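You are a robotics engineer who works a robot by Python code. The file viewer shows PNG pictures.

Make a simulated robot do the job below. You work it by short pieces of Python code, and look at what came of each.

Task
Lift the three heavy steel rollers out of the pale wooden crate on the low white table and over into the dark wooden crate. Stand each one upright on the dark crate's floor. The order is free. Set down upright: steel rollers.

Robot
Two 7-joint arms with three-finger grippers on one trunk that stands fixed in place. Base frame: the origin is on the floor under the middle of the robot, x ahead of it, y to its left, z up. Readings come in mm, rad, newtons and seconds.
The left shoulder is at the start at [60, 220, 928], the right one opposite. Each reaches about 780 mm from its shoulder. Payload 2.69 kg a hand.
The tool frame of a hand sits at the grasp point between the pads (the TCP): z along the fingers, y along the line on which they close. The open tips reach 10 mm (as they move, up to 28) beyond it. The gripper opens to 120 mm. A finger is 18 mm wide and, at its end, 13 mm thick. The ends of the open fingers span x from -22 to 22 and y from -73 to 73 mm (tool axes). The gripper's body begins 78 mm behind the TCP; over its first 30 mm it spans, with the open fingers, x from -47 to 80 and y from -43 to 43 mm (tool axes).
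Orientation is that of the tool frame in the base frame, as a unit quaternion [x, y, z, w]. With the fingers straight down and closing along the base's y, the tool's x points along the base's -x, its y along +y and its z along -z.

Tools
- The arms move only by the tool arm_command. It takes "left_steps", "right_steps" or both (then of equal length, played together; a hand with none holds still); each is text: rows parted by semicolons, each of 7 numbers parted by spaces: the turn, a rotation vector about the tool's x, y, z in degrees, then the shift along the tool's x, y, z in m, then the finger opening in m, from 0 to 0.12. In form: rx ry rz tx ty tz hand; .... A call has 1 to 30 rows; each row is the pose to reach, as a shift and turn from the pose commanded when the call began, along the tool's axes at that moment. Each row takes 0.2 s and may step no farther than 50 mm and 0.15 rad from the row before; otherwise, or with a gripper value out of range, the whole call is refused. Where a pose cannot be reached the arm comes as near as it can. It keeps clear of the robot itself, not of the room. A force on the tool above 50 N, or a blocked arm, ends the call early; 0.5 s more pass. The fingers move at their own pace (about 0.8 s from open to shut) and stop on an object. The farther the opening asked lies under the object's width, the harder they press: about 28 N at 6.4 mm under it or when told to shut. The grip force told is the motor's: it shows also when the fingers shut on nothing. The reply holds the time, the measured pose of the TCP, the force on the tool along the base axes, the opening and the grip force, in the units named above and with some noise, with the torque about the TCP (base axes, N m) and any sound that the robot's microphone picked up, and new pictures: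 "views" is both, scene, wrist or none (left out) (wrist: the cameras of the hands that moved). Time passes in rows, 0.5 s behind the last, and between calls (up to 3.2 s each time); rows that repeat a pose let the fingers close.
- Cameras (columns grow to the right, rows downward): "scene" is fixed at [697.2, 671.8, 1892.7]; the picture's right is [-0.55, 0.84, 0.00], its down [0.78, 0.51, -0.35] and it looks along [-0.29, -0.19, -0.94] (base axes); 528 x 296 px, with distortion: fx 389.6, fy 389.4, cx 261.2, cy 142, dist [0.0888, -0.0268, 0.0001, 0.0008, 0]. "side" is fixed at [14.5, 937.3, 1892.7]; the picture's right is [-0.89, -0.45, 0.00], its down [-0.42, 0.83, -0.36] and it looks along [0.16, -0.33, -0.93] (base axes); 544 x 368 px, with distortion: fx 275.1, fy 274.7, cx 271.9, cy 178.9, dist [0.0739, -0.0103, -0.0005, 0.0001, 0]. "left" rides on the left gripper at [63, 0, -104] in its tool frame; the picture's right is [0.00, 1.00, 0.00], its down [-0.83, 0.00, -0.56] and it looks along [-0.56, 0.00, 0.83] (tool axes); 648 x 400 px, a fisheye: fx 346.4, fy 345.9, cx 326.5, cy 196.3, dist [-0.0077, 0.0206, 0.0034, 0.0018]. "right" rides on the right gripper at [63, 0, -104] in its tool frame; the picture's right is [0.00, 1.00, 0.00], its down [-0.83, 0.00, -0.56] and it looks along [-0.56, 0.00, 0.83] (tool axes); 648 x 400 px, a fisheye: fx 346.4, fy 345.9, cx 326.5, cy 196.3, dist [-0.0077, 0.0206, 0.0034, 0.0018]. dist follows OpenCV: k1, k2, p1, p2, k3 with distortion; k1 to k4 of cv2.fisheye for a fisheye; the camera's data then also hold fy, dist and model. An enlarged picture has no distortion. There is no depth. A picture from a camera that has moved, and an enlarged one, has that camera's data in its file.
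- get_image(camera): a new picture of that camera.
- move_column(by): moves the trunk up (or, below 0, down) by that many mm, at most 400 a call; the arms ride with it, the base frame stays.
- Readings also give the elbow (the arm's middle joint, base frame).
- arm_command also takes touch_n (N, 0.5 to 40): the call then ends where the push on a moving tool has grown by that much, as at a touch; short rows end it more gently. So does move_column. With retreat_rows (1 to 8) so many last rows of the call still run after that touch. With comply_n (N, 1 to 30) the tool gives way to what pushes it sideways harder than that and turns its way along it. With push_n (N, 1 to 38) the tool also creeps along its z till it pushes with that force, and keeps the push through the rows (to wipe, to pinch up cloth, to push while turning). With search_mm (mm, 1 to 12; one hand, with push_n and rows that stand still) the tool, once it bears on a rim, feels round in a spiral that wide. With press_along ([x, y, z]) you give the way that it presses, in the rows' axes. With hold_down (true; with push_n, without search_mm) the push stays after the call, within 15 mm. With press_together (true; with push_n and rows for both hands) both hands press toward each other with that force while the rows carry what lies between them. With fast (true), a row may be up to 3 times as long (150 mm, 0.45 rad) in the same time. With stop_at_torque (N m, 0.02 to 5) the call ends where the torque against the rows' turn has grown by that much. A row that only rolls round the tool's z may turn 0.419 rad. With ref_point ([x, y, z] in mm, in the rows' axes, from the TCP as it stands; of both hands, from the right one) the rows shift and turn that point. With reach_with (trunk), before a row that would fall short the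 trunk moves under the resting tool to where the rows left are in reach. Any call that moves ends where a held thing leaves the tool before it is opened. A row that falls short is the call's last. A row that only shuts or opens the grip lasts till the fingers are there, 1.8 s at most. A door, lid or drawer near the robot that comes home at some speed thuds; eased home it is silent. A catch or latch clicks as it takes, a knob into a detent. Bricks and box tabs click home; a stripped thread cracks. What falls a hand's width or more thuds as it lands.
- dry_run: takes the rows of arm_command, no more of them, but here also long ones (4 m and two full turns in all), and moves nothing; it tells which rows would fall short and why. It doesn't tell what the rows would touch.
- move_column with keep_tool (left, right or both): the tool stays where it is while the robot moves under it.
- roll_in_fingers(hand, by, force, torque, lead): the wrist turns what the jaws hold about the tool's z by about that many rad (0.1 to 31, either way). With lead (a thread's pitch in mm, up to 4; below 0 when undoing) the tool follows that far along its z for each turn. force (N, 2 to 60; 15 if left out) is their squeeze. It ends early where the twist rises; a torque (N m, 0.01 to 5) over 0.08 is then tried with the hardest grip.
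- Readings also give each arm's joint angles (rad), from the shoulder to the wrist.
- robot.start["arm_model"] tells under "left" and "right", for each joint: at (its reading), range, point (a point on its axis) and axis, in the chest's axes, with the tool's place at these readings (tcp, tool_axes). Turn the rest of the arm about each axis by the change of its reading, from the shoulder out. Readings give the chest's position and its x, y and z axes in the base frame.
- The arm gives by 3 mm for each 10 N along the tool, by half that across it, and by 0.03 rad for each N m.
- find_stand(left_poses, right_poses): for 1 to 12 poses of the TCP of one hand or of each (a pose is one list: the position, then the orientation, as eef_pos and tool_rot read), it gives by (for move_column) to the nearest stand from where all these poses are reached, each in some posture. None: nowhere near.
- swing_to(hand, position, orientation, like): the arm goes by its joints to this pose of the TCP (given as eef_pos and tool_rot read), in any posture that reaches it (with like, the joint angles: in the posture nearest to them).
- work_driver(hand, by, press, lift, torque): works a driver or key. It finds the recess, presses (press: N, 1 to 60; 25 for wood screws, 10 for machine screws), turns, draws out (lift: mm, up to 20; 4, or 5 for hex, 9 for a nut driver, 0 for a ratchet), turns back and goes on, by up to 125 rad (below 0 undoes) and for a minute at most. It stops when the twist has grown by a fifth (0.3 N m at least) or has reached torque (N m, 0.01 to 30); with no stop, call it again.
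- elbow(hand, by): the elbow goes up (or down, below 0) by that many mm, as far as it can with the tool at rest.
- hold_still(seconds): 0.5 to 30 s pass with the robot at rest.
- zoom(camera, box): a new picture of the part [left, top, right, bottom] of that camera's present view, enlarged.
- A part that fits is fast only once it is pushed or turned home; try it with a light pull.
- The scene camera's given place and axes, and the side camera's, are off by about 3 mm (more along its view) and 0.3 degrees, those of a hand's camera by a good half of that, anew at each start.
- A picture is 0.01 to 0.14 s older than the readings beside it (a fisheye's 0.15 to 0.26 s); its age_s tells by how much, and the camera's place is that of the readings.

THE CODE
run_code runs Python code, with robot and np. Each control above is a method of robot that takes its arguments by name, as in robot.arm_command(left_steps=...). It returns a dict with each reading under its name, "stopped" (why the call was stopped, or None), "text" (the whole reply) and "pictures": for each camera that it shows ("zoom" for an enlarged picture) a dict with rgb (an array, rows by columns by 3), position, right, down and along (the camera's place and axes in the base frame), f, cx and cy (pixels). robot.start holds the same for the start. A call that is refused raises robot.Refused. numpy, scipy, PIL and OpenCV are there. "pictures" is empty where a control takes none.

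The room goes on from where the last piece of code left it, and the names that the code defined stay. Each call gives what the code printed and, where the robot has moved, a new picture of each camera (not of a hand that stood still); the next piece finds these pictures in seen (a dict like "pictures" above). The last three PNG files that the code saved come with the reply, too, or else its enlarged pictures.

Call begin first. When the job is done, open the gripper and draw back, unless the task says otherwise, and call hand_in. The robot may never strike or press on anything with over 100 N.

Request:
begin()

```text
The code runs in /workdir/runs/start0.
t: 0.0
left_eef_pos: [368.9, 425.1, 956.4]
left_tool_rot: [0.0, 1.0, 0.0, 0.0]
left_contact_force: [0.8, 0.1, 0.0]
left_wrist_torque: [0.0, 0.0, 0.0]
left_finger_gap: 120.3
left_finger_force: 0.1
left_joint angles: [2.96, -0.229, -1.332, 1.517, 0.745, -1.621, -1.206]
left_elbow: [257.8, 179.4, 1139.1]
right_eef_pos: [340.1, 51.7, 948.8]
right_tool_rot: [0.0, 1.0, 0.0, 0.001]
right_contact_force: [0.0, 1.1, 0.0]
right_wrist_torque: [-0.03, 0.02, 0.0]
right_finger_gap: 120.1
right_finger_force: 0.1
right_joint angles: [2.702, 0.044, 1.719, 1.442, 2.152, 1.791, -1.634]
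right_elbow: [300.2, -204.6, 1096.1]
trunk travel left (down, up): [-300.0, 138.0]
chest position: [43.8, -0.2, 938.5]
chest axes: [[0.8607, 0.0, -0.5091], [0.0, 1.0, 0.0], [0.5091, 0.0, 0.8607]]
at 0 s; pictures: scene, right, left, side
```

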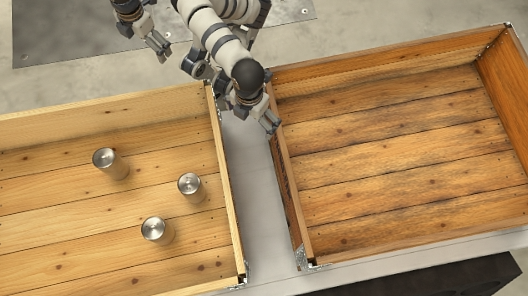

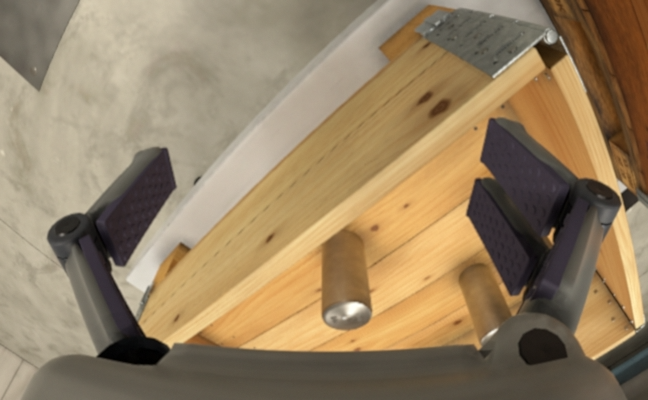

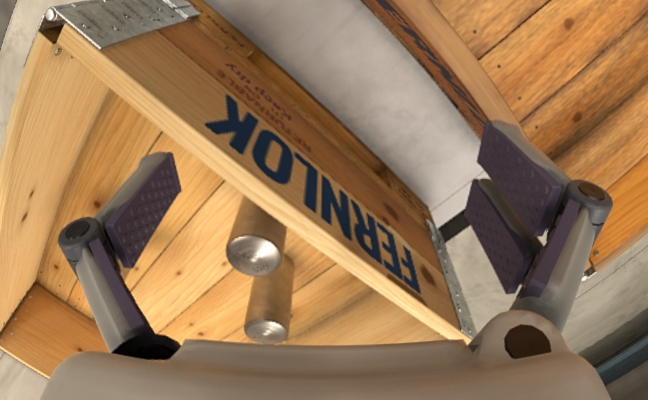

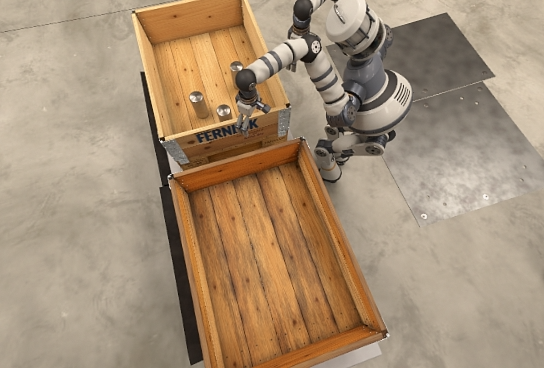

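```python
import json
print({k:(v if k not in('pictures',) else None) for k,v in robot.start.items()})
for k,v in robot.start['pictures'].items():
    print(k,{a:(b if a!='rgb' else b.shape) for a,b in v.items()})
from PIL import Image
for k in ['scene','side']:
    im=Image.fromarray(robot.start['pictures'][k]['rgb']); im=im.resize((im.width*3,im.height*3),Image.LANCZOS); im.save(f'{k}3.png')
```

```text
{'stopped': None, 'text': 't: 0.0\nleft_eef_pos: [368.9, 425.1, 956.4]\nleft_tool_rot: [0.0, 1.0, 0.0, 0.0]\nleft_contact_force: [0.8, 0.1, 0.0]\nleft_wrist_torque: [0.0, 0.0, 0.0]\nleft_finger_gap: 120.3\nleft_finger_force: 0.1\nleft_joint angles: [2.96, -0.229, -1.332, 1.517, 0.745, -1.621, -1.206]\nleft_elbow: [257.8, 179.4, 1139.1]\nright_eef_pos: [340.1, 51.7, 948.8]\nright_tool_rot: [0.0, 1.0, 0.0, 0.001]\nright_contact_force: [0.0, 1.1, 0.0]\nright_wrist_torque: [-0.03, 0.02, 0.0]\nright_finger_gap: 120.1\nright_finger_force: 0.1\nright_joint angles: [2.702, 0.044, 1.719, 1.442, 2.152, 1.791, -1.634]\nright_elbow: [300.2, -204.6, 1096.1]\ntrunk travel left (down, up): [-300.0, 138.0]\nchest position: [43.8, -0.2, 938.5]\nchest axes: [[0.8607, 0.0, -0.5091], [0.0, 1.0, 0.0], [0.5091, 0.0, 0.8607]]', 't': 0.0, 'left_eef_pos': [368.9, 425.1, 956.4], 'left_tool_rot': [0.0, 1.0, 0.0, 0.0], 'left_contact_force': [0.8, 0.1, 0.0], 'left_wrist_torque': [0.0, 0.0, 0.0], 'left_finger_gap': 120.3, 'left_finger_force': 0.1, 'left_joint angles': [2.96, -0.229, -1.332, 1.517, 0.745, -1.621, -1.206], 'left_elbow': [257.8, 179.4, 1139.1], 'right_eef_pos': [340.1, 51.7, 948.8], 'right_tool_rot': [0.0, 1.0, 0.0, 0.001], 'right_contact_force': [0.0, 1.1, 0.0], 'right_wrist_torque': [-0.03, 0.02, 0.0], 'right_finger_gap': 120.1, 'right_finger_force': 0.1, 'right_joint angles': [2.702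, 0.044, 1.719, 1.442, 2.152, 1.791, -1.634], 'right_elbow': [300.2, -204.6, 1096.1], 'trunk travel left (down, up)': [-300.0, 138.0], 'chest position': [43.8, -0.2, 938.5], 'chest axes': [[0.8607, 0.0, -0.5091], [0.0, 1.0, 0.0], [0.5091, 0.0, 0.8607]], 'pictures': None, 'arm_model': {'left': {'at': [2.96008, -0.22777, -1.33238, 1.51687, 0.74578, -1.62054, -1.20585], 'range': [[-1.15192, 2.96706], [-0.40143, 2.56563], [-2.56563, 2.56563], [0.03491, 2.51327], [-2.86234, 2.86234], [-2.00713, 2.00713], [-3.00197, 3.00197]], 'point': [[20.0, 154.2, 0.0], [20.0, 220.2, 0.0], [35.4, 200.5, 83.7], [78.9, 181.2, 283.9], [107.7, 253.7, 330.1], [159.0, 424.2, 371.1], [187.0, 424.3, 323.8]], 'axis': [[0.0, -1.0, 0.0], [-0.9836, 0.0, 0.1806], [-0.1759, 0.2259, -0.9581], [-0.9461, 0.23, 0.2279], [-0.2809, -0.9331, -0.2247], [0.8043, -0.3566, 0.4754], [-0.509, -0.0006, 0.8608]], 'slides': [False, False, False, False, False, False, False], 'tcp': [271.2, 424.4, 181.4], 'tool_axes': [[-0.8608, -0.0002, -0.509], [-0.0005, 1.0, 0.0004], [0.509, 0.0006, -0.8608]]}, 'right': {'at': [2.7016, 0.04433, 1.7195, 1.44077, 2.15286, 1.79123, -1.6331], 'range': [[-1.15192, 2.96706], [-0.40143, 2.56563], [-2.56563, 2.56563], [0.03491, 2.51327], [-2.86234, 2.86234], [-2.00713, 2.00713], [-3.00197, 3.00197]], 'point': [[20.0, -154.2, 0.0], [20.0, -220.2, 0.0], [57.2, -224.1, 79.0], [140.6, -205.1, 266.1], [147.9, -126.2, 309.9], [137.1, 51.8, 350.0], [165.2, 51.8, 302.7]], 'axis': [[0.0, -1.0, 0.0], [0.9048, 0.0, -0.4259], [0.4255, -0.0443, 0.9039], [-0.8976, -0.148, 0.4153], [-0.0592, 0.9739, 0.219], [-0.8584, 0.0623, -0.5092], [0.5102, 0.0, -0.86]], 'slides': [False, False, False, False, False, False, False], 'tcp': [249.5, 51.8, 160.4], 'tool_axes': [[-0.86, 0.0, -0.5102], [0.0, 1.0, 0.0], [0.5102,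 0.0, -0.86]]}}}
scene {'position': array([ 697.2,  671.8, 1892.7]), 'right': array([-0.5485,  0.8362,  0.    ]), 'down': array([ 0.7839,  0.5142, -0.3481]), 'along': array([-0.291 , -0.1909, -0.9375]), 'f': 389.6, 'cx': 261.2, 'cy': 142.0, 'fy': 389.4, 'dist': array([ 0.0888, -0.0268,  0.0001,  0.0008,  0.    ]), 'model': 'radial', 'age_s': 0.085, 'rgb': (296, 528, 3)}
right {'position': array([ 278.2,   51.1, 1052.7]), 'right': array([-4.5e-03,  1.0e+00,  4.0e-04]), 'down': array([0.8304, 0.0035, 0.5571]), 'along': array([ 0.5571,  0.0027, -0.8304]), 'f': 346.4, 'cx': 326.5, 'cy': 196.3, 'fy': 345.9, 'dist': array([-0.0077,  0.0206,  0.0034,  0.0018]), 'model': 'fisheye', 'age_s': 0.224, 'rgb': (400, 648, 3)}
left {'position': array([ 305.2,  424.6, 1061.3]), 'right': array([4.1e-03, 1.0e+00, 4.0e-04]), 'down': array([ 0.8311, -0.0036,  0.5561]), 'along': array([ 0.5561, -0.0019, -0.8311]), 'f': 346.4, 'cx': 326.5, 'cy': 196.3, 'fy': 345.9, 'dist': array([-0.0077,  0.0206,  0.0034,  0.0018]), 'model': 'fisheye', 'age_s': 0.196, 'rgb': (400, 648, 3)}
side {'position': array([  14.5,  937.3, 1892.7]), 'right': array([-0.8928, -0.4504,  0.    ]), 'down': array([-0.4194,  0.8315, -0.3644]), 'along': array([ 0.1641, -0.3253, -0.9312]), 'f': 275.1, 'cx': 271.9, 'cy': 178.9, 'fy': 274.7, 'dist': array([ 0.0739, -0.0103, -0.0005,  0.0001,  0.    ]), 'model': 'radial', 'age_s': 0.089, 'rgb': (368, 544, 3)}
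at 0 s; pictures: scene3.png, side3.png
```

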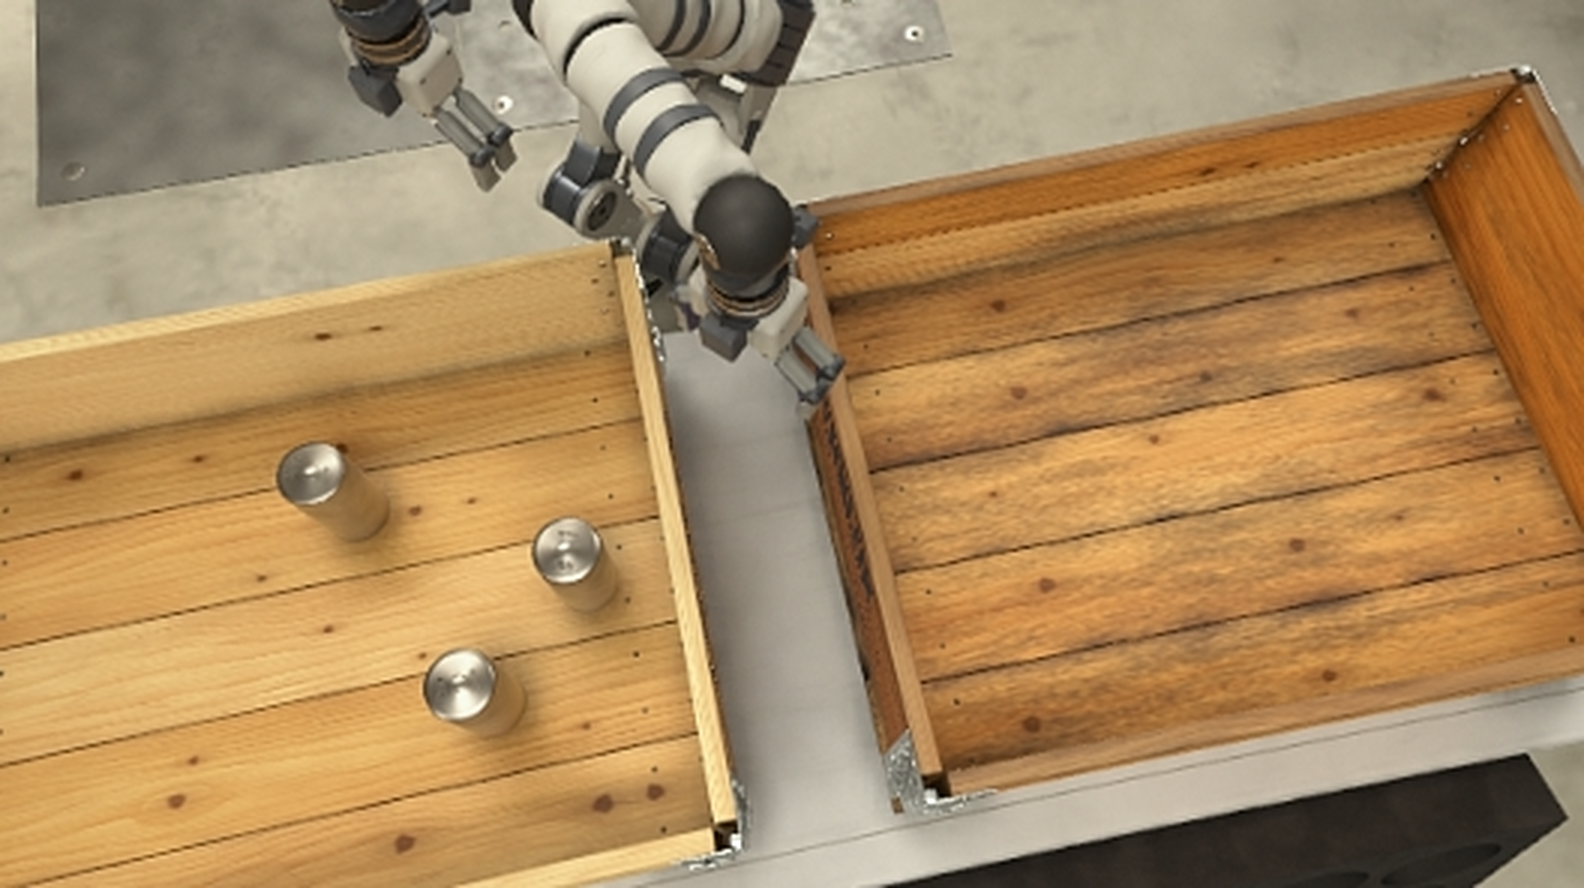

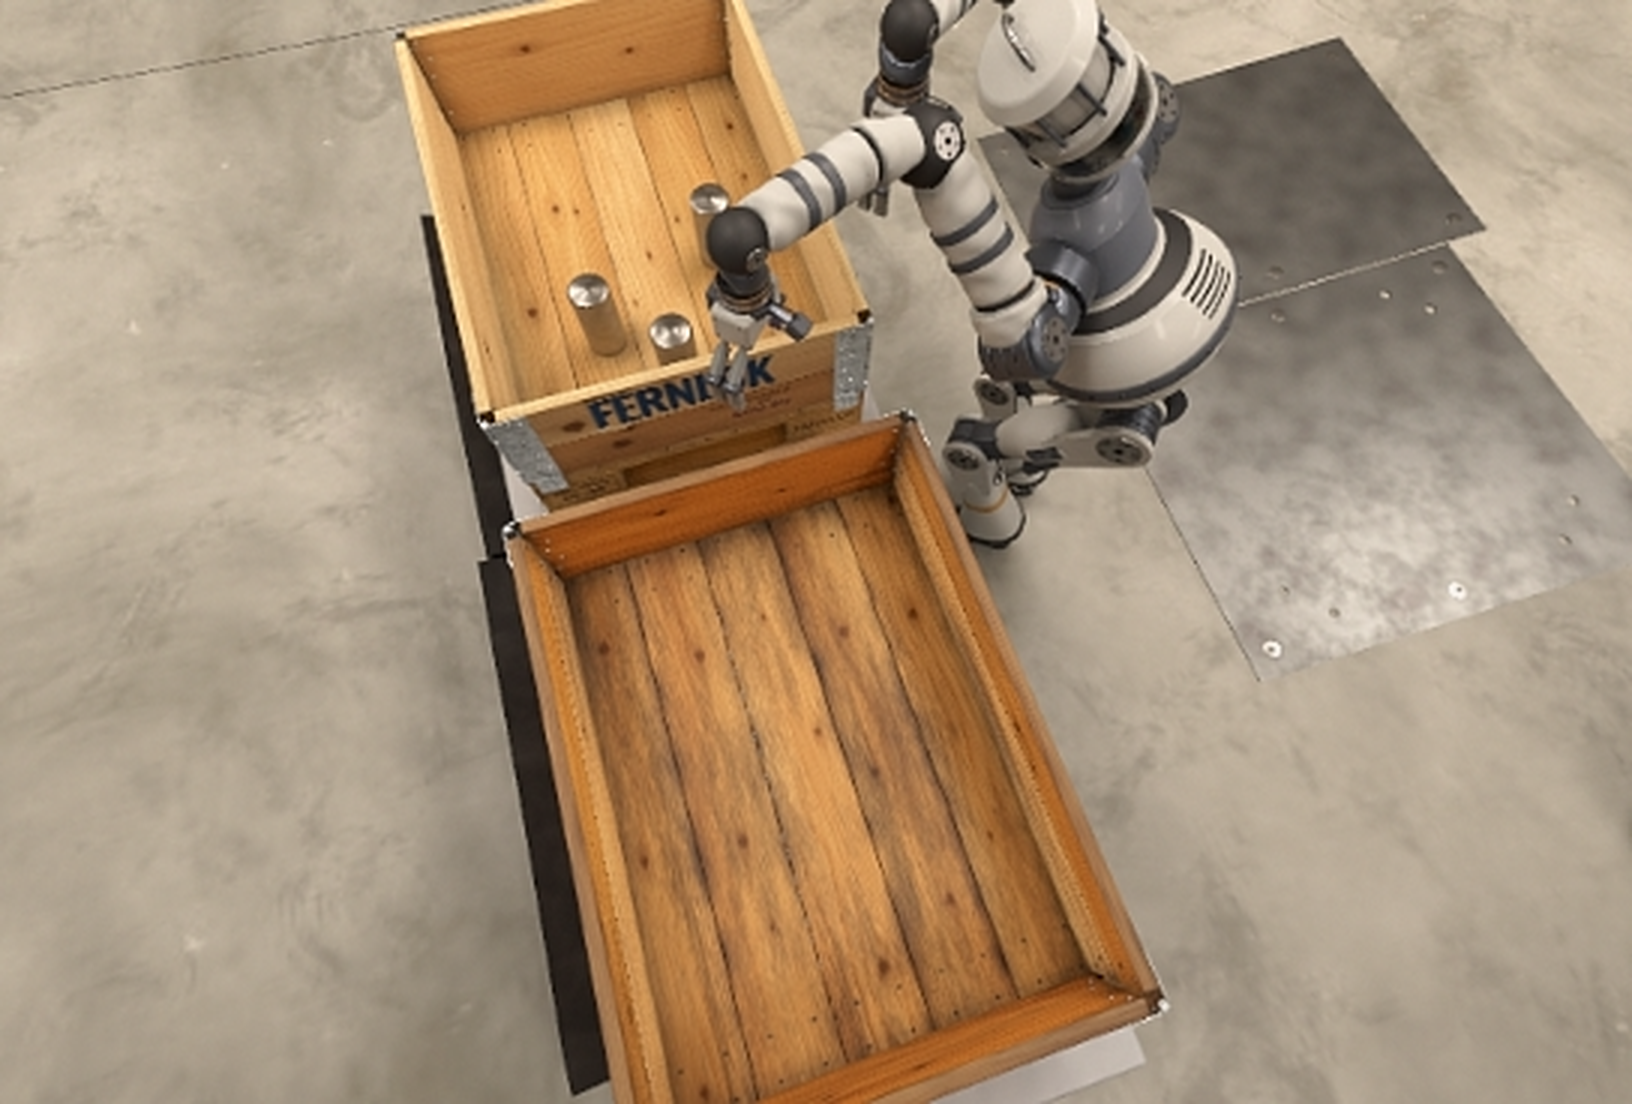

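```python
import cv2
from scipy.spatial.transform import Rotation as Rot
np.set_printoptions(precision=1,suppress=True)
def Kof(p): return np.array([[p['f'],0,p['cx']],[0,p.get('fy',p['f']),p['cy']],[0,0,1.]])
def ray(p,u,v):
    pt=np.array([[[u,v]]],float); K=Kof(p)
    m=p.get('model')
    if m=='fisheye': x=cv2.fisheye.undistortPoints(pt,K,np.array(p['dist'],float))[0,0]
    elif p.get('dist') is not None: x=cv2.undistortPoints(pt,K,np.array(p['dist'],float))[0,0]
    else: x=np.array([(u-p['cx'])/p['f'],(v-p['cy'])/p.get('fy',p['f'])])
    d=x[0]*np.array(p['right'])+x[1]*np.array(p['down'])+np.array(p['along'])
    return np.array(p['position'],float),d/np.linalg.norm(d)
def proj(p,X):
    X=np.atleast_2d(np.array(X,float))-np.array(p['position'])
    c=np.stack([X@p['right'],X@p['down'],X@p['along']],1)
    K=Kof(p); m=p.get('model')
    if m=='fisheye': return cv2.fisheye.projectPoints(c[None],np.zeros(3),np.zeros(3),K,np.array(p['dist'],float))[0].reshape(-1,2)
    d=np.array(p['dist'],float) if p.get('dist') is not None else np.zeros(5)
    return cv2.projectPoints(c,np.zeros(3),np.zeros(3),K,d)[0].reshape(-1,2)
def tri(obs):
    A=np.zeros((3,3));b=np.zeros(3);R=[]
    for p,u,v in obs:
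        o,d=ray(p,u,v);M=np.eye(3)-np.outer(d,d);A+=M;b+=M@o;R.append((o,M))
    X=np.linalg.solve(A,b)
    return X,[round(float(np.linalg.norm(M@(X-o))),1) for o,M in R]
def onz(p,u,v,z):
    o,d=ray(p,u,v);return o+d*(z-o[2])/d[2]
P0=robot.start['pictures']; sc,sd=P0['scene'],P0['side']
def t3(u,v): return ((u+.5)/3-.5,(v+.5)/3-.5)
pts={'A top':((311,474),(709,200)),'B top':((567,550),(670,331)),'C top':((460,685),(588,292)),
'pale corner near':((620,247),(865,316)),'pale corner far':((727,835),(487,416)),
'dark near/pale':((803,210),(905,417)),'dark far/pale':((935,790),(514,529)),'dark near/left':((1522,75),(1157,1003)),
'dark floor corner':((1427,186),(1092,975)),'dark knot':((1297,545),(741,839)),'dark knot2':((1046,584),(699,657)),'dark knot3':((997,305),(912,612)),
'pale knot':((176,801),(555,209)),'pale knot2':((404,843),(532,313))}
for k,(a,b) in pts.items():
    print(k,*tri([(sc,*t3(*a)),(sd,*t3(*b))]))
print('A',tri([(sc,*t3(311,474)),(sd,*t3(709,200)),(P0['right'],347,314)]))
print('B',tri([(sc,*t3(567,550)),(sd,*t3(670,331)),(P0['left'],253,255)]))
print('C',tri([(sc,*t3(460,685)),(sd,*t3(588,292)),(P0['left'],266,331)]))
z1=robot.zoom(camera='scene',box=[70,130,230,260])
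z2=robot.zoom(camera='side',box=[150,40,300,170])
print({a:(b if a!='rgb' else b.shape) for a,b in z1['pictures']['zoom'].items()})
```

```text
A top [650.1  82.3 782.3] [0.1, 0.1]
B top [575.7 340.3 785.6] [0.5, 0.5]
C top [731.6 334.4 782.3] [0.6, 0.6]
pale corner near [298.3 210.2 837.3] [0.6, 0.6]
pale corner far [703.6 617.5 845.2] [0.9, 0.9]
dark near/pale [168.2 348.4 852. ] [2.1, 2.1]
dark far/pale [575.8 744.9 837.5] [1.5, 1.5]
dark near/left [-382.8  887.9  832.5] [2.8, 2.8]
dark floor corner [-366.9  891.3  648.4] [0.1, 0.1]
dark knot [123.  955.3 649.7] [1.7, 1.7]
dark knot2 [306.6 755.2 642.2] [2.8, 2.8]
dark knot3 [ 44.3 544.2 644.1] [1.5, 1.5]
pale knot [973.  130.1 646.4] [0.1, 0.1]
pale knot2 [884.4 344.  644.3] [0.6, 0.6]
A (array([650.6,  79.7, 777.5]), [0.8, 1.9, 1.3])
B (array([575.8, 338.9, 780.2]), [1.1, 2.5, 2.2])
C (array([732.3, 333.6, 778.3]), [1.2, 1.7, 1.8])
{'position': array([ 697.2,  671.8, 1892.7]), 'right': array([-0.5,  0.8,  0. ]), 'down': array([ 0.8,  0.5, -0.3]), 'along': array([-0.3, -0.2, -0.9]), 'f': 894.1, 'cx': 514.9, 'cy': 27.3, 'age_s': 0.085, 'rgb': (296, 528, 3)}
at 0 s; pictures: 002_zoom.png, 003_zoom.png
```

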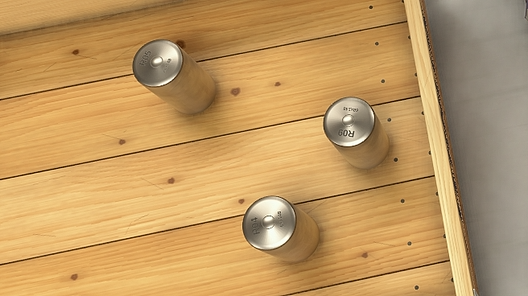

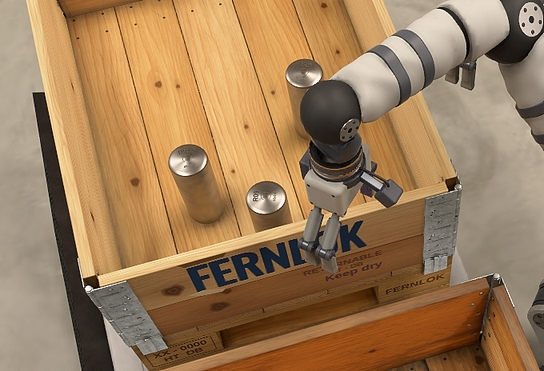

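```python
Z={}
for k,(u,v) in {'A':(103,158),'B':(189,183),'C':(153,228)}.items():
    z=robot.zoom(camera='scene',box=[u-35,v-18,u+45,v+27])['pictures']['zoom']; Z[k]=z
    print(k,z['f'],z['cx'],z['cy'])
    Image.fromarray(z['rgb']).resize((1056,592),Image.LANCZOS).save(f'z{k}.png')
```

```text
A 2582.5 1265.1 13.1
B 2563.5 703.8 -150.4
C 2573.0 937.7 -443.8
at 0 s; pictures: zA.png, zB.png, zC.png
```

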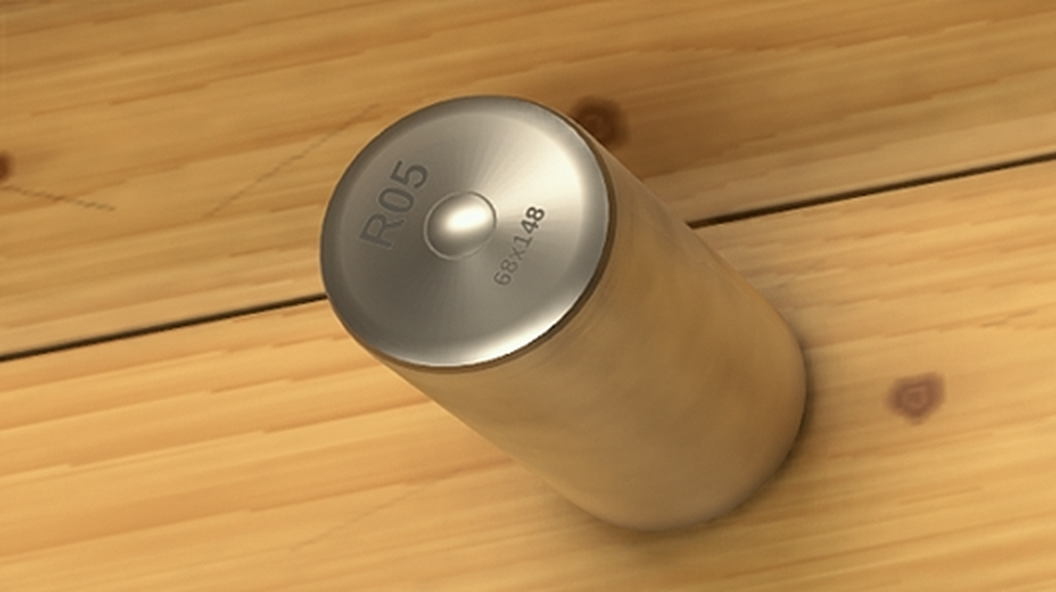

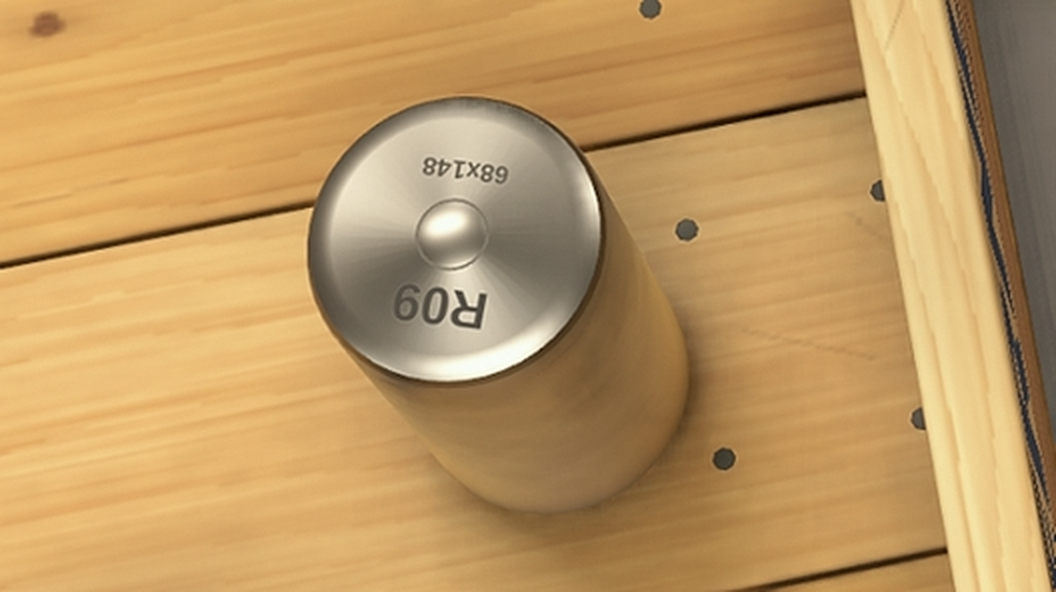

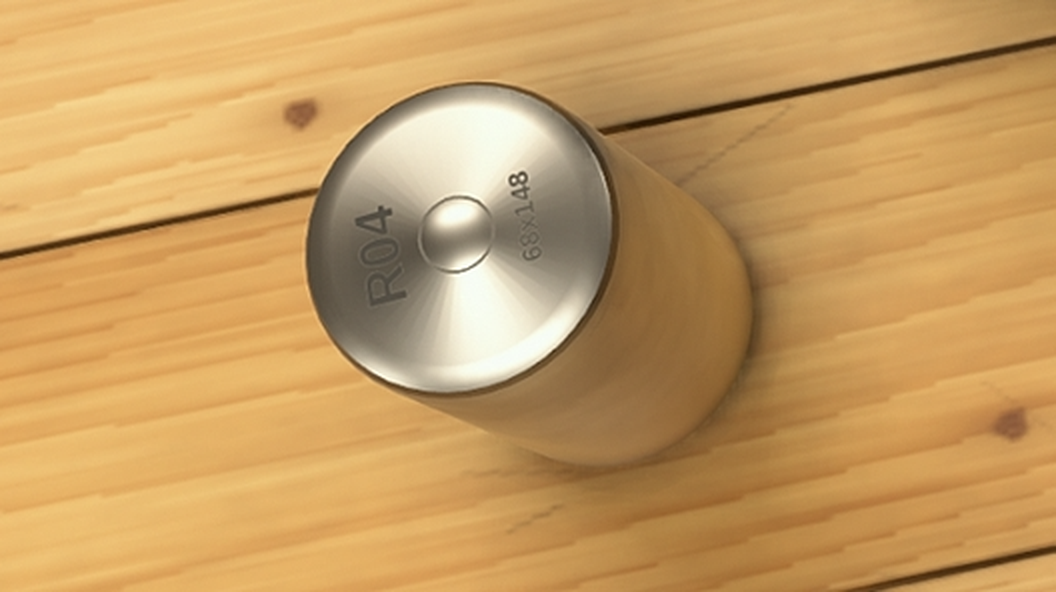

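```python
S2=np.sqrt(.5)
def uv(X): return np.array([(X[0]+X[1])*S2,(X[1]-X[0])*S2])
def xy(u,v): return np.array([(u-v)*S2,(u+v)*S2])
Rdown=Rot.from_quat([0,1,0,0])
def Ryaw(d): return Rot.from_euler('z',d,degrees=True)*Rdown
def pose(p,R): return [float(a) for a in p]+[float(a) for a in R.as_quat()]
RA,RB,RC=np.array([650.5,81]),np.array([575.8,339.5]),np.array([732,334.])
for n,p in [('A',RA),('B',RB),('C',RC),('D1',xy(470,250)),('D2',xy(600,250)),('D3',xy(600,400)),('D4',xy(470,400))]:
    for h in ['left','right']:
        out=[]
        for yaw in [0,45]:
            r=robot.find_stand(**{h+'_poses':[pose([*p,740],Ryaw(yaw)),pose([*p,980],Ryaw(yaw))]})
            out.append(r['text'])
        print(n,p,h,out)
```

```text
A [650.5  81. ] left ['by: None', 'by: None']
A [650.5  81. ] right ['by: None', 'by: None']
B [575.8 339.5] left ['by: None', 'by: None']
B [575.8 339.5] right ['by: None', 'by: None']
C [732. 334.] left ['by: None', 'by: None']
C [732. 334.] right ['by: None', 'by: None']
D1 [155.6 509.1] left ['by: 0.0', 'by: 0.0']
D1 [155.6 509.1] right ['by: None', 'by: None']
D2 [247.5 601. ] left ['by: 100.0', 'by: 100.0']
D2 [247.5 601. ] right ['by: None', 'by: None']
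D3 [141.4 707.1] left ['by: 100.0', 'by: 100.0']
D3 [141.4 707.1] right ['by: None', 'by: None']
D4 [ 49.5 615.2] left ['by: 100.0', 'by: 100.0']
D4 [ 49.5 615.2] right ['by: None', 'by: None']
at 0 s; pictures: scene, side
```

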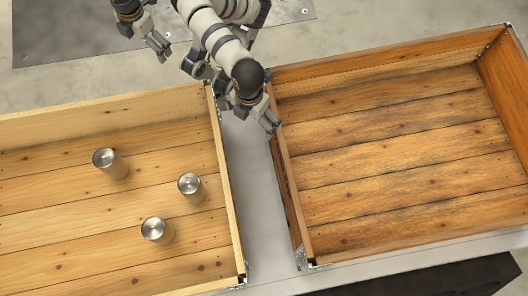

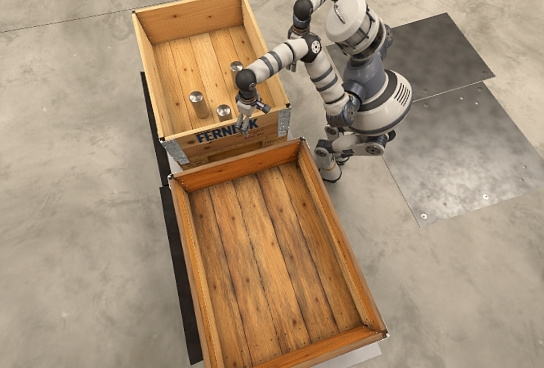

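```python
def Rtilt(az,tilt,roll=0):
    # fingers lean 'tilt' deg from straight down toward azimuth az; closing line level
    return Rot.from_euler('z',az,degrees=True)*Rot.from_euler('y',-tilt,degrees=True)*Rdown*Rot.from_euler('z',roll,degrees=True)
print(Rtilt(0,30).as_matrix().round(2).tolist())
import time
t=time.time()
for n,p in [('A',RA),('B',RB),('C',RC)]:
    az=np.degrees(np.arctan2(p[1]-220,p[0]-60))
    for z in [740,980]:
        out=[]
        for tilt in [0,15,30,45,60,75,90]:
            r=robot.find_stand(left_poses=[pose([*p,z],Rtilt(az,tilt))])
            out.append(r['by'])
        print(n,round(az),z,out)
print(time.time()-t)
```

```text
[[-0.87, 0.0, 0.5], [0.0, 1.0, 0.0], [-0.5, 0.0, -0.87]]
A -13 740 [None, None, -100.0, 0.0, 0.0, 0.0, 0.0]
A -13 980 [None, None, None, 100.0, 0.0, 0.0, 0.0]
B 13 740 [0.0, 0.0, 0.0, 0.0, 0.0, 0.0, 0.0]
B 13 980 [None, 100.0, 100.0, 0.0, 0.0, 0.0, 0.0]
C 10 740 [None, None, None, -100.0, -200.0, -100.0, -100.0]
C 10 980 [None, None, None, None, 0.0, 0.0, 0.0]
12.597527265548706
at 0 s; pictures: scene, side
```

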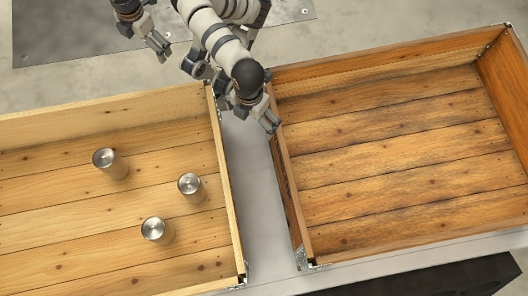

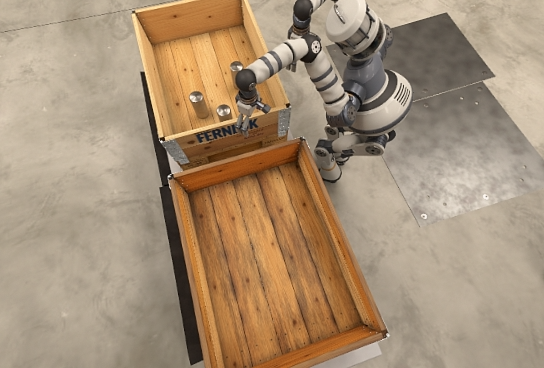

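```python
from scipy.spatial.transform import Slerp
from scipy.optimize import least_squares
ST=dict(robot.start)
GAP={'left':0.12,'right':0.12}
def upd(r):
    for k,v in r.items():
        if k!='pictures': ST[k]=v
    return r
def cur(h='left'): return np.array(ST[h+'_eef_pos'],float),Rot.from_quat(ST[h+'_tool_rot'])
def show(r=None,h='left'):
    p,R=cur(h); M=R.as_matrix()
    print(f"t={ST['t']} stop={ST['stopped']} p={p} uv={uv(p)} z={M[:,2].round(3).tolist()} y={M[:,1].round(3).tolist()}\n   F={ST[h+'_contact_force']} T={ST[h+'_wrist_torque']} gap={ST[h+'_finger_gap']} grip={ST[h+'_finger_force']} q={ST[h+'_joint angles']} elb={ST[h+'_elbow']} chest={ST['chest position']} trav={ST['trunk travel left (down, up)']}")
    if r is not None:
        extra=[l for l in r['text'].split('\n') if not l.startswith(('t:','left_','right_','trunk travel','chest '))]
        if extra: print('   >>',extra)
def rows_to(p,R=None,h='left',gap=None,step=25,rstep=0.08,ease=True,n=None,hold=0):
    p0,R0=cur(h)
    if R is None: R=R0
    if gap is None: gap=GAP[h]
    d=R0.inv().apply(np.array(p,float)-p0); rv=(R0.inv()*R).as_rotvec()
    k=1.57 if ease else 1
    if n is None: n=max(1,int(np.ceil(k*max(np.linalg.norm(d)/step,np.linalg.norm(rv)/rstep))))
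    n=min(n,30-hold)
    s=np.arange(1,n+1)/n
    if ease: s=(1-np.cos(np.pi*s))/2
    s=list(s)+[1]*hold
    return '; '.join(' '.join(f'{a:.5f}' for a in [*np.degrees(rv*t),*(d*t/1000),gap]) for t in s)
def go(p,R=None,h='left',gap=None,step=25,rstep=0.08,ease=True,n=None,hold=0,quiet=False,**kw):
    rows=rows_to(p,R,h,gap,step,rstep,ease,n,hold)
    if gap is not None: GAP[h]=gap
    r=upd(robot.arm_command(**{h+'_steps':rows},**kw))
    if not quiet: show(r,h)
    return r
def dry(p,R=None,h='left',**kw):
    return robot.dry_run(**{h+'_steps':rows_to(p,R,h,**kw)})['text']
AM=robot.start['arm_model']
def chest(): return np.array(ST['chest position'],float),np.array(ST['chest axes'],float).T
def fk(q,h='left',ch=None):
    m=AM[h]; c,Rc=ch if ch is not None else chest()
    Rm=np.eye(3); t=np.zeros(3); pts=[]
    for i in range(7):
        a=np.array(m['axis'][i]);a=a/np.linalg.norm(a);P=np.array(m['point'][i])
        pts.append(Rm@P+t)
        Ri=cv2.Rodrigues(a*(q[i]-m['at'][i]))[0]
        t=Rm@(P-Ri@P)+t; Rm=Rm@Ri
    tcp=Rm@np.array(m['tcp'])+t; Rt=Rm@np.array(m['tool_axes']).T
    return c+Rc@tcp,Rc@Rt,np.array([c+Rc@p for p in pts])
p,R,pts=fk(ST['left_joint angles']); print(p,R.round(3).tolist(),pts)
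print(dry([300,-300,1020],h='right'))
print(dry([369,425,1020]))
```

```text
[369.6 423.8 956.6] [[-1.0, 0.001, -0.001], [0.001, 1.0, 0.001], [0.001, 0.001, -1.0]] [[  61.   154.   928.3]
 [  61.   220.   928.3]
 [ 116.9  200.2  992.5]
 [ 256.2  180.6 1142.6]
 [ 304.6  253.1 1167.8]
 [ 369.8  423.5 1177. ]
 [ 369.8  423.6 1122.1]]
right hand would fall short: row 16, 17, 18, 19, 20, 21, 22, 23 (row 16: joint 1, 6 at its end (1 is at the shoulder); short by 16.0 mm and 0.0 rad; another posture of the arm reaches the last pose; with reach_with the robot looks for a place from which the rows are in reach)
every row is in reach
at 0 s; pictures: scene, side
```

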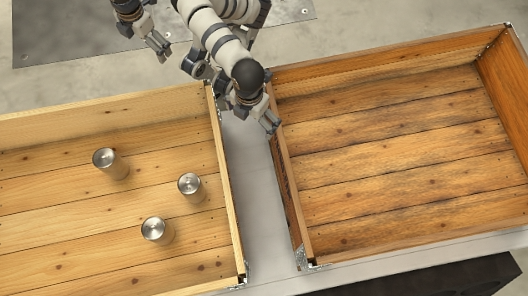

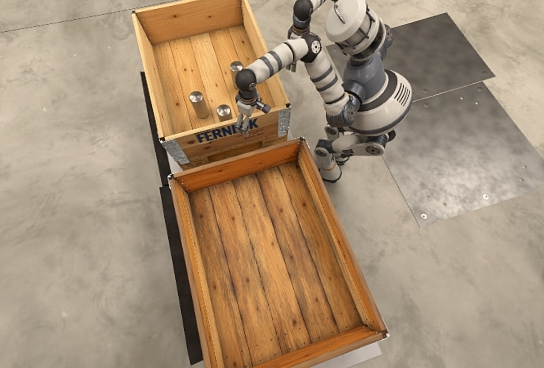

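```python
for p,R in [([330,-380,950],Rtilt(-30,30)),([300,-400,950],Rtilt(-45,20)),([340,-350,950],Rdown)]:
    print(p,uv(p),dry(p,R,h='right',step=40))
t=dry([330,-380,950],Rtilt(-30,30),h='right',step=40)
if t.startswith('every row'):
    go([330,-380,950],Rtilt(-30,30),h='right',step=40)
```

```text
[330, -380, 950] [ -35.4 -502. ] right hand would fall short: row 14, 15, 16, 17 (row 14: joint 1, 6 at its end (1 is at the shoulder); short by 9.0 mm and 0.017 rad; another posture of the arm reaches the last pose; with reach_with the robot looks for a place from which the rows are in reach)
[300, -400, 950] [ -70.7 -495. ] right hand would fall short: row 12, 13, 14, 15, 16, 17, 18 (row 12: joint 1, 6 at its end (1 is at the shoulder); short by 7.0 mm and 0.017 rad; another posture of the arm reaches the last pose; with reach_with the robot looks for a place from which the rows are in reach)
[340, -350, 950] [  -7.1 -487.9] right hand would fall short: row 13, 14, 15, 16 (row 13: joint 1, 6 at its end (1 is at the shoulder); short by 9.0 mm and 0.0 rad; another posture of the arm reaches the last pose; with reach_with the robot looks for a place from which the rows are in reach)
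at 0 s; pictures: scene, side
```

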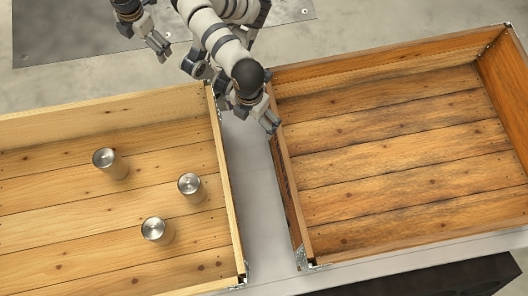

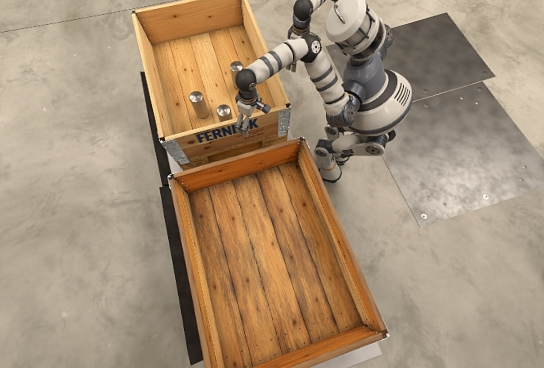

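```python
def ik(p,R,q0,h='left',ch=None,w=0.5,elb=None):
    rg=np.array(AM[h]['range']); Rm=R.as_matrix(); q0=np.clip(np.array(q0,float),rg[:,0]+.02,rg[:,1]-.02)
    def f(q):
        t,M,pts=fk(q,h,ch)
        e=cv2.Rodrigues(M@Rm.T)[0].ravel()
        r=[*(t-p),*(e*300),*((q-q0)*w)]
        if elb is not None: r.append(0.02*(pts[3][2]-elb))
        return np.array(r)
    s=least_squares(f,q0,bounds=(rg[:,0]+.01,rg[:,1]-.01),max_nfev=60)
    return s.x,float(np.linalg.norm(s.fun[:6]))
print(dry([350,-190,970],h='right',step=40))
if dry([350,-190,970],h='right',step=40).startswith('every'):
    go([350,-190,970],h='right',step=40)
q,e=ik(np.array([300,-400,950.]),Rtilt(-20,45),[1.4,0.8,0.5,1.5,1,1,0],h='right');print(q.round(2).tolist(),e,fk(q,'right')[2])
```

```text
every row is in reach
t=2.5 stop=None p=[ 349.7 -190.2  969.4] uv=[ 112.8 -381.8] z=[0.0, 0.002, -1.0] y=[0.0, 1.0, 0.002]
   F=[-0.6, 1.0, 0.3] T=[0.0, -0.02, 0.01] gap=120.1 grip=0.1 q=[2.697, 0.771, 1.761, 1.808, 2.178, 2.012, -1.922] elb=[245.4, -402.9, 1062.4] chest=[42.6, -0.6, 938.3] trav=[-300.0, 138.0]
   >> ["right joints allow a turn about the tool's z of: [5.061, -1.047]"]
[2.51, -0.39, -2.19, 2.48, -1.64, 1.89, 1.41] 0.007461744141163624 [[  59.8 -154.8  928.1]
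 [  59.8 -220.8  928.1]
 [ 133.9 -187.5  960.4]
 [ 308.1 -131.1 1054.2]
 [ 269.6 -207.  1085.1]
 [ 153.6 -346.7 1105.9]
 [ 190.2 -360.  1067. ]]
at 2 s; pictures: scene, right, side
```

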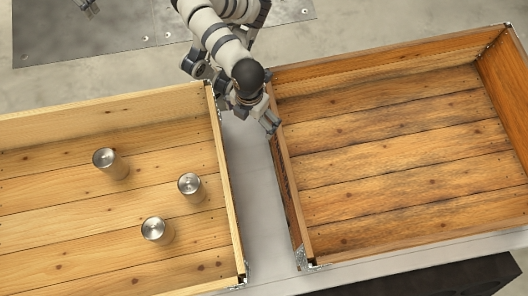

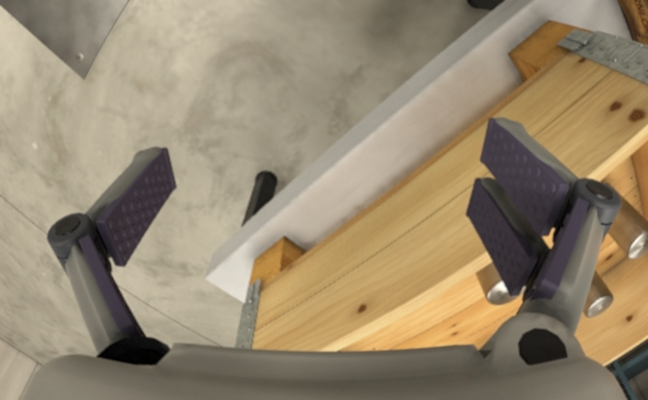

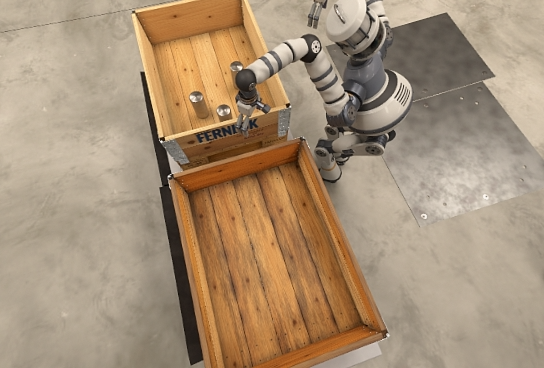

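```python
for p,R in [([380,-330,980],Rtilt(-10,50)),([380,-260,980],Rtilt(0,45))]:
    t=dry(p,R,h='right',step=40);print(t)
    if t.startswith('every'):
        go(p,R,h='right',step=40);break
t=dry([520,330,1000],Rtilt(10,45),step=40);print(t)
if t.startswith('every'): go([520,330,1000],Rtilt(10,45),step=40)
```

```text
every row is in reach
t=6.5 stop=None p=[ 380.4 -329.9  981.7] uv=[  35.7 -502.3] z=[0.754, -0.135, -0.643] y=[0.172, 0.985, -0.006]
   F=[0.5, 0.7, -0.7] T=[-0.01, 0.03, 0.0] gap=120.1 grip=0.0 q=[2.714, 1.414, 1.89, 2.379, 1.513, 1.752, -2.086] elb=[115.2, -502.3, 972.8] chest=[43.0, 0.3, 936.4] trav=[-300.0, 138.0]
   >> ["right joints allow a turn about the tool's z of: [5.061, -0.873]"]
left hand would fall short: row 8, 9, 10, 11, 12, 13, 14, 15, 16 (row 8: the arm would meet the robot's body; short by 12.0 mm and 0.052 rad; another posture of the arm reaches the last pose; with reach_with the robot looks for a place from which the rows are in reach)
at 6 s; pictures: scene, right, side
```

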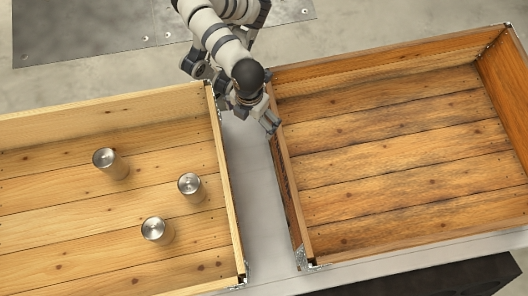

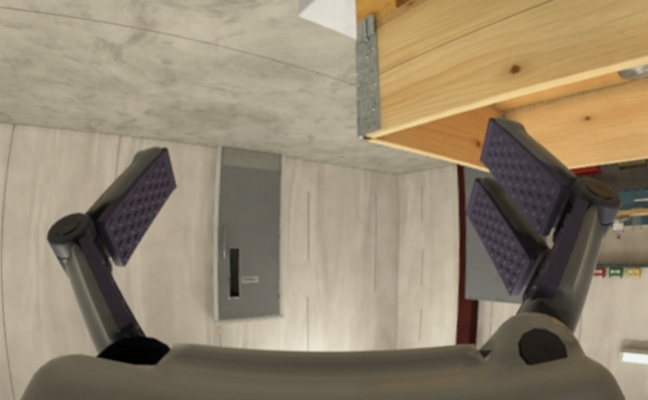

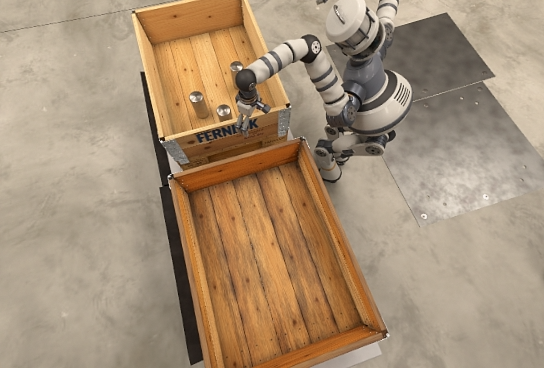

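```python
rng=np.random.default_rng(0)
def sols(p,R,N=25,ch=None):
    rg=np.array(AM['left']['range']);out=[]
    for i in range(N):
        q0=np.array([rng.uniform(1,2.9),rng.uniform(0,1.6),rng.uniform(-2.5,0.5),rng.uniform(.5,1.8),rng.uniform(-2.8,2.8),rng.uniform(-1.5,1.5),rng.uniform(-2.8,2.8)])
        q,e=ik(np.array(p,float),R,q0,ch=ch,w=0.2)
        if e<1.5: out.append(q)
    out.sort(key=lambda q:(np.sign(q[5]),q[2]))
    return out
for nm,p,R in [('over',[520,330,1000],Rtilt(10,45)),('B',[*RB,740],Rtilt(0,25)),('D',[*xy(600,330),740],Rtilt(70,35))]:
    print(nm)
    for q in sols(p,R,16): print('  ',q.round(2).tolist(),fk(q)[2][3],fk(q)[2][5])
```

```text
over
   [0.21, 2.21, -2.38, 1.81, -1.48, -1.18, 0.89] [ 141.3  441.7 1099.6] [ 366.5  303.  1155.8]
   [2.95, 1.06, 1.31, 1.81, 1.47, 1.45, -2.26] [ 176.4  460.7 1046.2] [ 366.6  302.9 1155.9]
   [2.92, 1.06, 1.35, 1.81, 1.45, 1.47, -2.26] [ 179.1  461.2 1042.5] [ 366.6  302.9 1155.9]
   [2.76, 1.07, 1.56, 1.81, 1.39, 1.55, -2.27] [ 191.4  462.3 1025.7] [ 366.6  302.9 1155.9]
B
   [2.47, -0.39, -1.08, 1.56, 1.64, -1.06, -1.2] [ 325.1  132.6 1013.7] [482.6 339.4 939.7]
   [2.88, 0.12, -0.27, 1.56, 0.56, -0.42, -0.73] [ 285.1  264.  1108.2] [482.6 339.5 939.7]
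   [2.91, 0.48, 0.12, 1.56, -0.69, -0.45, 0.23] [ 260.6  352.5 1093.5] [482.6 339.5 939.7]
   [2.9, 0.53, 0.17, 1.56, -0.81, -0.48, 0.31] [ 257.9  362.7 1088.3] [482.6 339.5 939.7]
   [2.51, 0.96, 1.03, 1.56, -1.59, -1.0, 0.61] [238.  445.1 985.7] [482.6 339.5 939.7]
   [2.24, 1.01, 1.42, 1.56, -1.73, -1.17, 0.59] [237.1 452.6 946.4] [482.6 339.5 939.7]
   [1.73, -0.35, -2.17, 1.55, -0.8, 1.74, 2.24] [328.  142.7 837.8] [482.7 339.6 939.8]
   [2.6, -0.32, -0.89, 1.56, -1.65, 0.91, 1.95] [ 319.   151.1 1043.6] [482.7 339.6 939.8]
   [2.63, -0.29, -0.84, 1.56, -1.69, 0.87, 1.95] [ 317.   157.5 1051.5] [482.7 339.6 939.8]
   [2.64, -0.28, -0.82, 1.56, -1.7, 0.86, 1.95] [ 316.4  159.4 1053.7] [482.7 339.6 939.8]
   [2.82, -0.03, -0.45, 1.56, -2.17, 0.54, 2.14] [ 296.8  223.8 1098.3] [482.7 339.6 939.8]
   [2.88, 0.13, -0.26, 1.56, -2.61, 0.41, 2.43] [ 284.6  266.  1108.3] [482.7 339.5 939.8]
   [2.75, 0.82, 0.62, 1.55, 1.79, 0.78, -2.57] [ 243.1  421.7 1034.1] [482.7 339.5 939.8]
   [2.68, 0.88, 0.75, 1.55, 1.7, 0.86, -2.55] [ 240.8  431.8 1017.4] [482.7 339.5 939.8]
D
   [0.04, 0.72, -1.86, 2.09, -2.54, -1.85, 0.57] [-29.  432.6 745.5] [147.6 538.8 920.5]
   [2.58, 0.36, -1.41, 2.09, 2.03, -0.92, -1.52] [ 296.1  348.6 1042.5] [147.7 538.8 920.5]
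   [2.7, 0.38, -1.37, 2.09, 2.01, -0.81, -1.59] [ 279.   353.7 1067.6] [147.8 538.8 920.5]
   [2.91, 0.42, -1.33, 2.09, 2.01, -0.62, -1.73] [ 241.6  364.7 1104.8] [147.8 538.8 920.6]
   [2.93, 0.43, -1.32, 2.09, 2.01, -0.6, -1.74] [ 237.9  365.7 1107.6] [147.8 538.8 920.6]
   [2.93, 0.43, -1.32, 2.09, 2.01, -0.6, -1.75] [ 237.7  365.8 1107.7] [147.8 538.8 920.6]
   [2.93, 0.43, -1.32, 2.09, 2.01, -0.6, -1.75] [ 237.   366.  1108.3] [147.8 538.8 920.6]
   [2.94, 0.43, -1.32, 2.09, 2.01, -0.59, -1.75] [ 235.9  366.3 1109.1] [147.8 538.8 920.6]
   [1.41, 0.37, -1.76, 2.09, -0.6, 1.85, 2.37] [263.4 352.7 762.5] [147.7 538.9 920.6]
   [2.19, 0.32, -1.53, 2.09, -1.01, 1.27, 1.84] [327.2 338.4 946.2] [147.6 538.9 920.6]
   [2.71, 0.38, -1.37, 2.09, -1.13, 0.8, 1.54] [ 277.1  354.4 1069.8] [147.6 538.8 920.5]
   [2.88, 0.41, -1.33, 2.09, -1.14, 0.65, 1.43] [ 248.3  362.8 1099.3] [147.6 538.8 920.5]
   [2.93, 0.43, -1.32, 2.09, -1.13, 0.6, 1.4] [ 237.6  365.9 1107.8] [147.6 538.8 920.5]
   [2.95, 0.43, -1.32, 2.09, -1.13, 0.58, 1.38] [ 232.9  367.2 1111.2] [147.6 538.8 920.5]
   [2.96, 0.43, -1.32, 2.09, -1.13, 0.58, 1.38] [ 232.5  367.4 1111.5] [147.6 538.8 920.5]
at 6 s; pictures: none, as the robot has not moved
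```

```python
CH={}
def rec():
    c,Rc=chest(); CH[ST['trunk travel left (down, up)'][1]]=(c,Rc)
    print('trav',ST['trunk travel left (down, up)'],c,'pitch',round(np.degrees(np.arctan2(Rc[0,2],Rc[2,2])),1),'shoulder',c+Rc@np.array([20,220.2,0]))
rec()
for b in [65,70]:
    r=upd(robot.move_column(by=b)); show(r); rec()
show(None,'right')
```

```text
trav [-300.0, 138.0] [ 43.    0.3 936.4] pitch 30.7 shoulder [ 60.2 220.5 926.2]
t=7.8 stop=None p=[ 370.6  423.8 1019.8] uv=[561.7  37.6] z=[-0.004, -0.0, -1.0] y=[-0.002, 1.0, 0.0]
   F=[0.1, 0.0, 0.0] T=[0.03, -0.01, 0.02] gap=120.3 grip=0.0 q=[2.955, -0.159, -1.114, 1.463, 0.597, -1.531, -1.042] elb=[222.0, 197.7, 1226.7] chest=[28.2, -1.4, 1004.2] trav=[-365.0, 73.0]
trav [-365.0, 73.0] [  28.2   -1.4 1004.2] pitch 23.7 shoulder [ 46.5 218.8 996.1]
t=9.2 stop=None p=[ 370.6  422.7 1087.2] uv=[560.9  36.8] z=[-0.01, -0.0, -1.0] y=[-0.002, 1.0, 0.0]
   F=[-0.6, -0.6, -0.2] T=[0.04, -0.06, -0.02] gap=120.3 grip=0.2 q=[2.8, 0.098, -0.641, 1.285, 0.201, -1.429, -0.646] elb=[156.3, 264.8, 1321.5] chest=[-16.5, -0.4, 1076.6] trav=[-435.0, 3.0]
trav [-435.0, 3.0] [ -16.5   -0.4 1076.6] pitch 7.5 shoulder [   3.3  219.8 1074. ]
t=9.2 stop=None p=[ 381.2 -330.3 1113.1] uv=[  36.  -503.1] z=[0.753, -0.132, -0.644] y=[0.175, 0.985, 0.002]
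   F=[-0.3, 0.3, 0.0] T=[0.04, 0.02, 0.0] gap=120.1 grip=0.0 q=[2.868, 1.314, 1.058, 2.26, 1.412, 1.463, -2.079] elb=[52.8, -495.3, 1162.2] chest=[-16.5, -0.4, 1076.6] trav=[-435.0, 3.0]
at 9 s; pictures: scene, right, left, side
```

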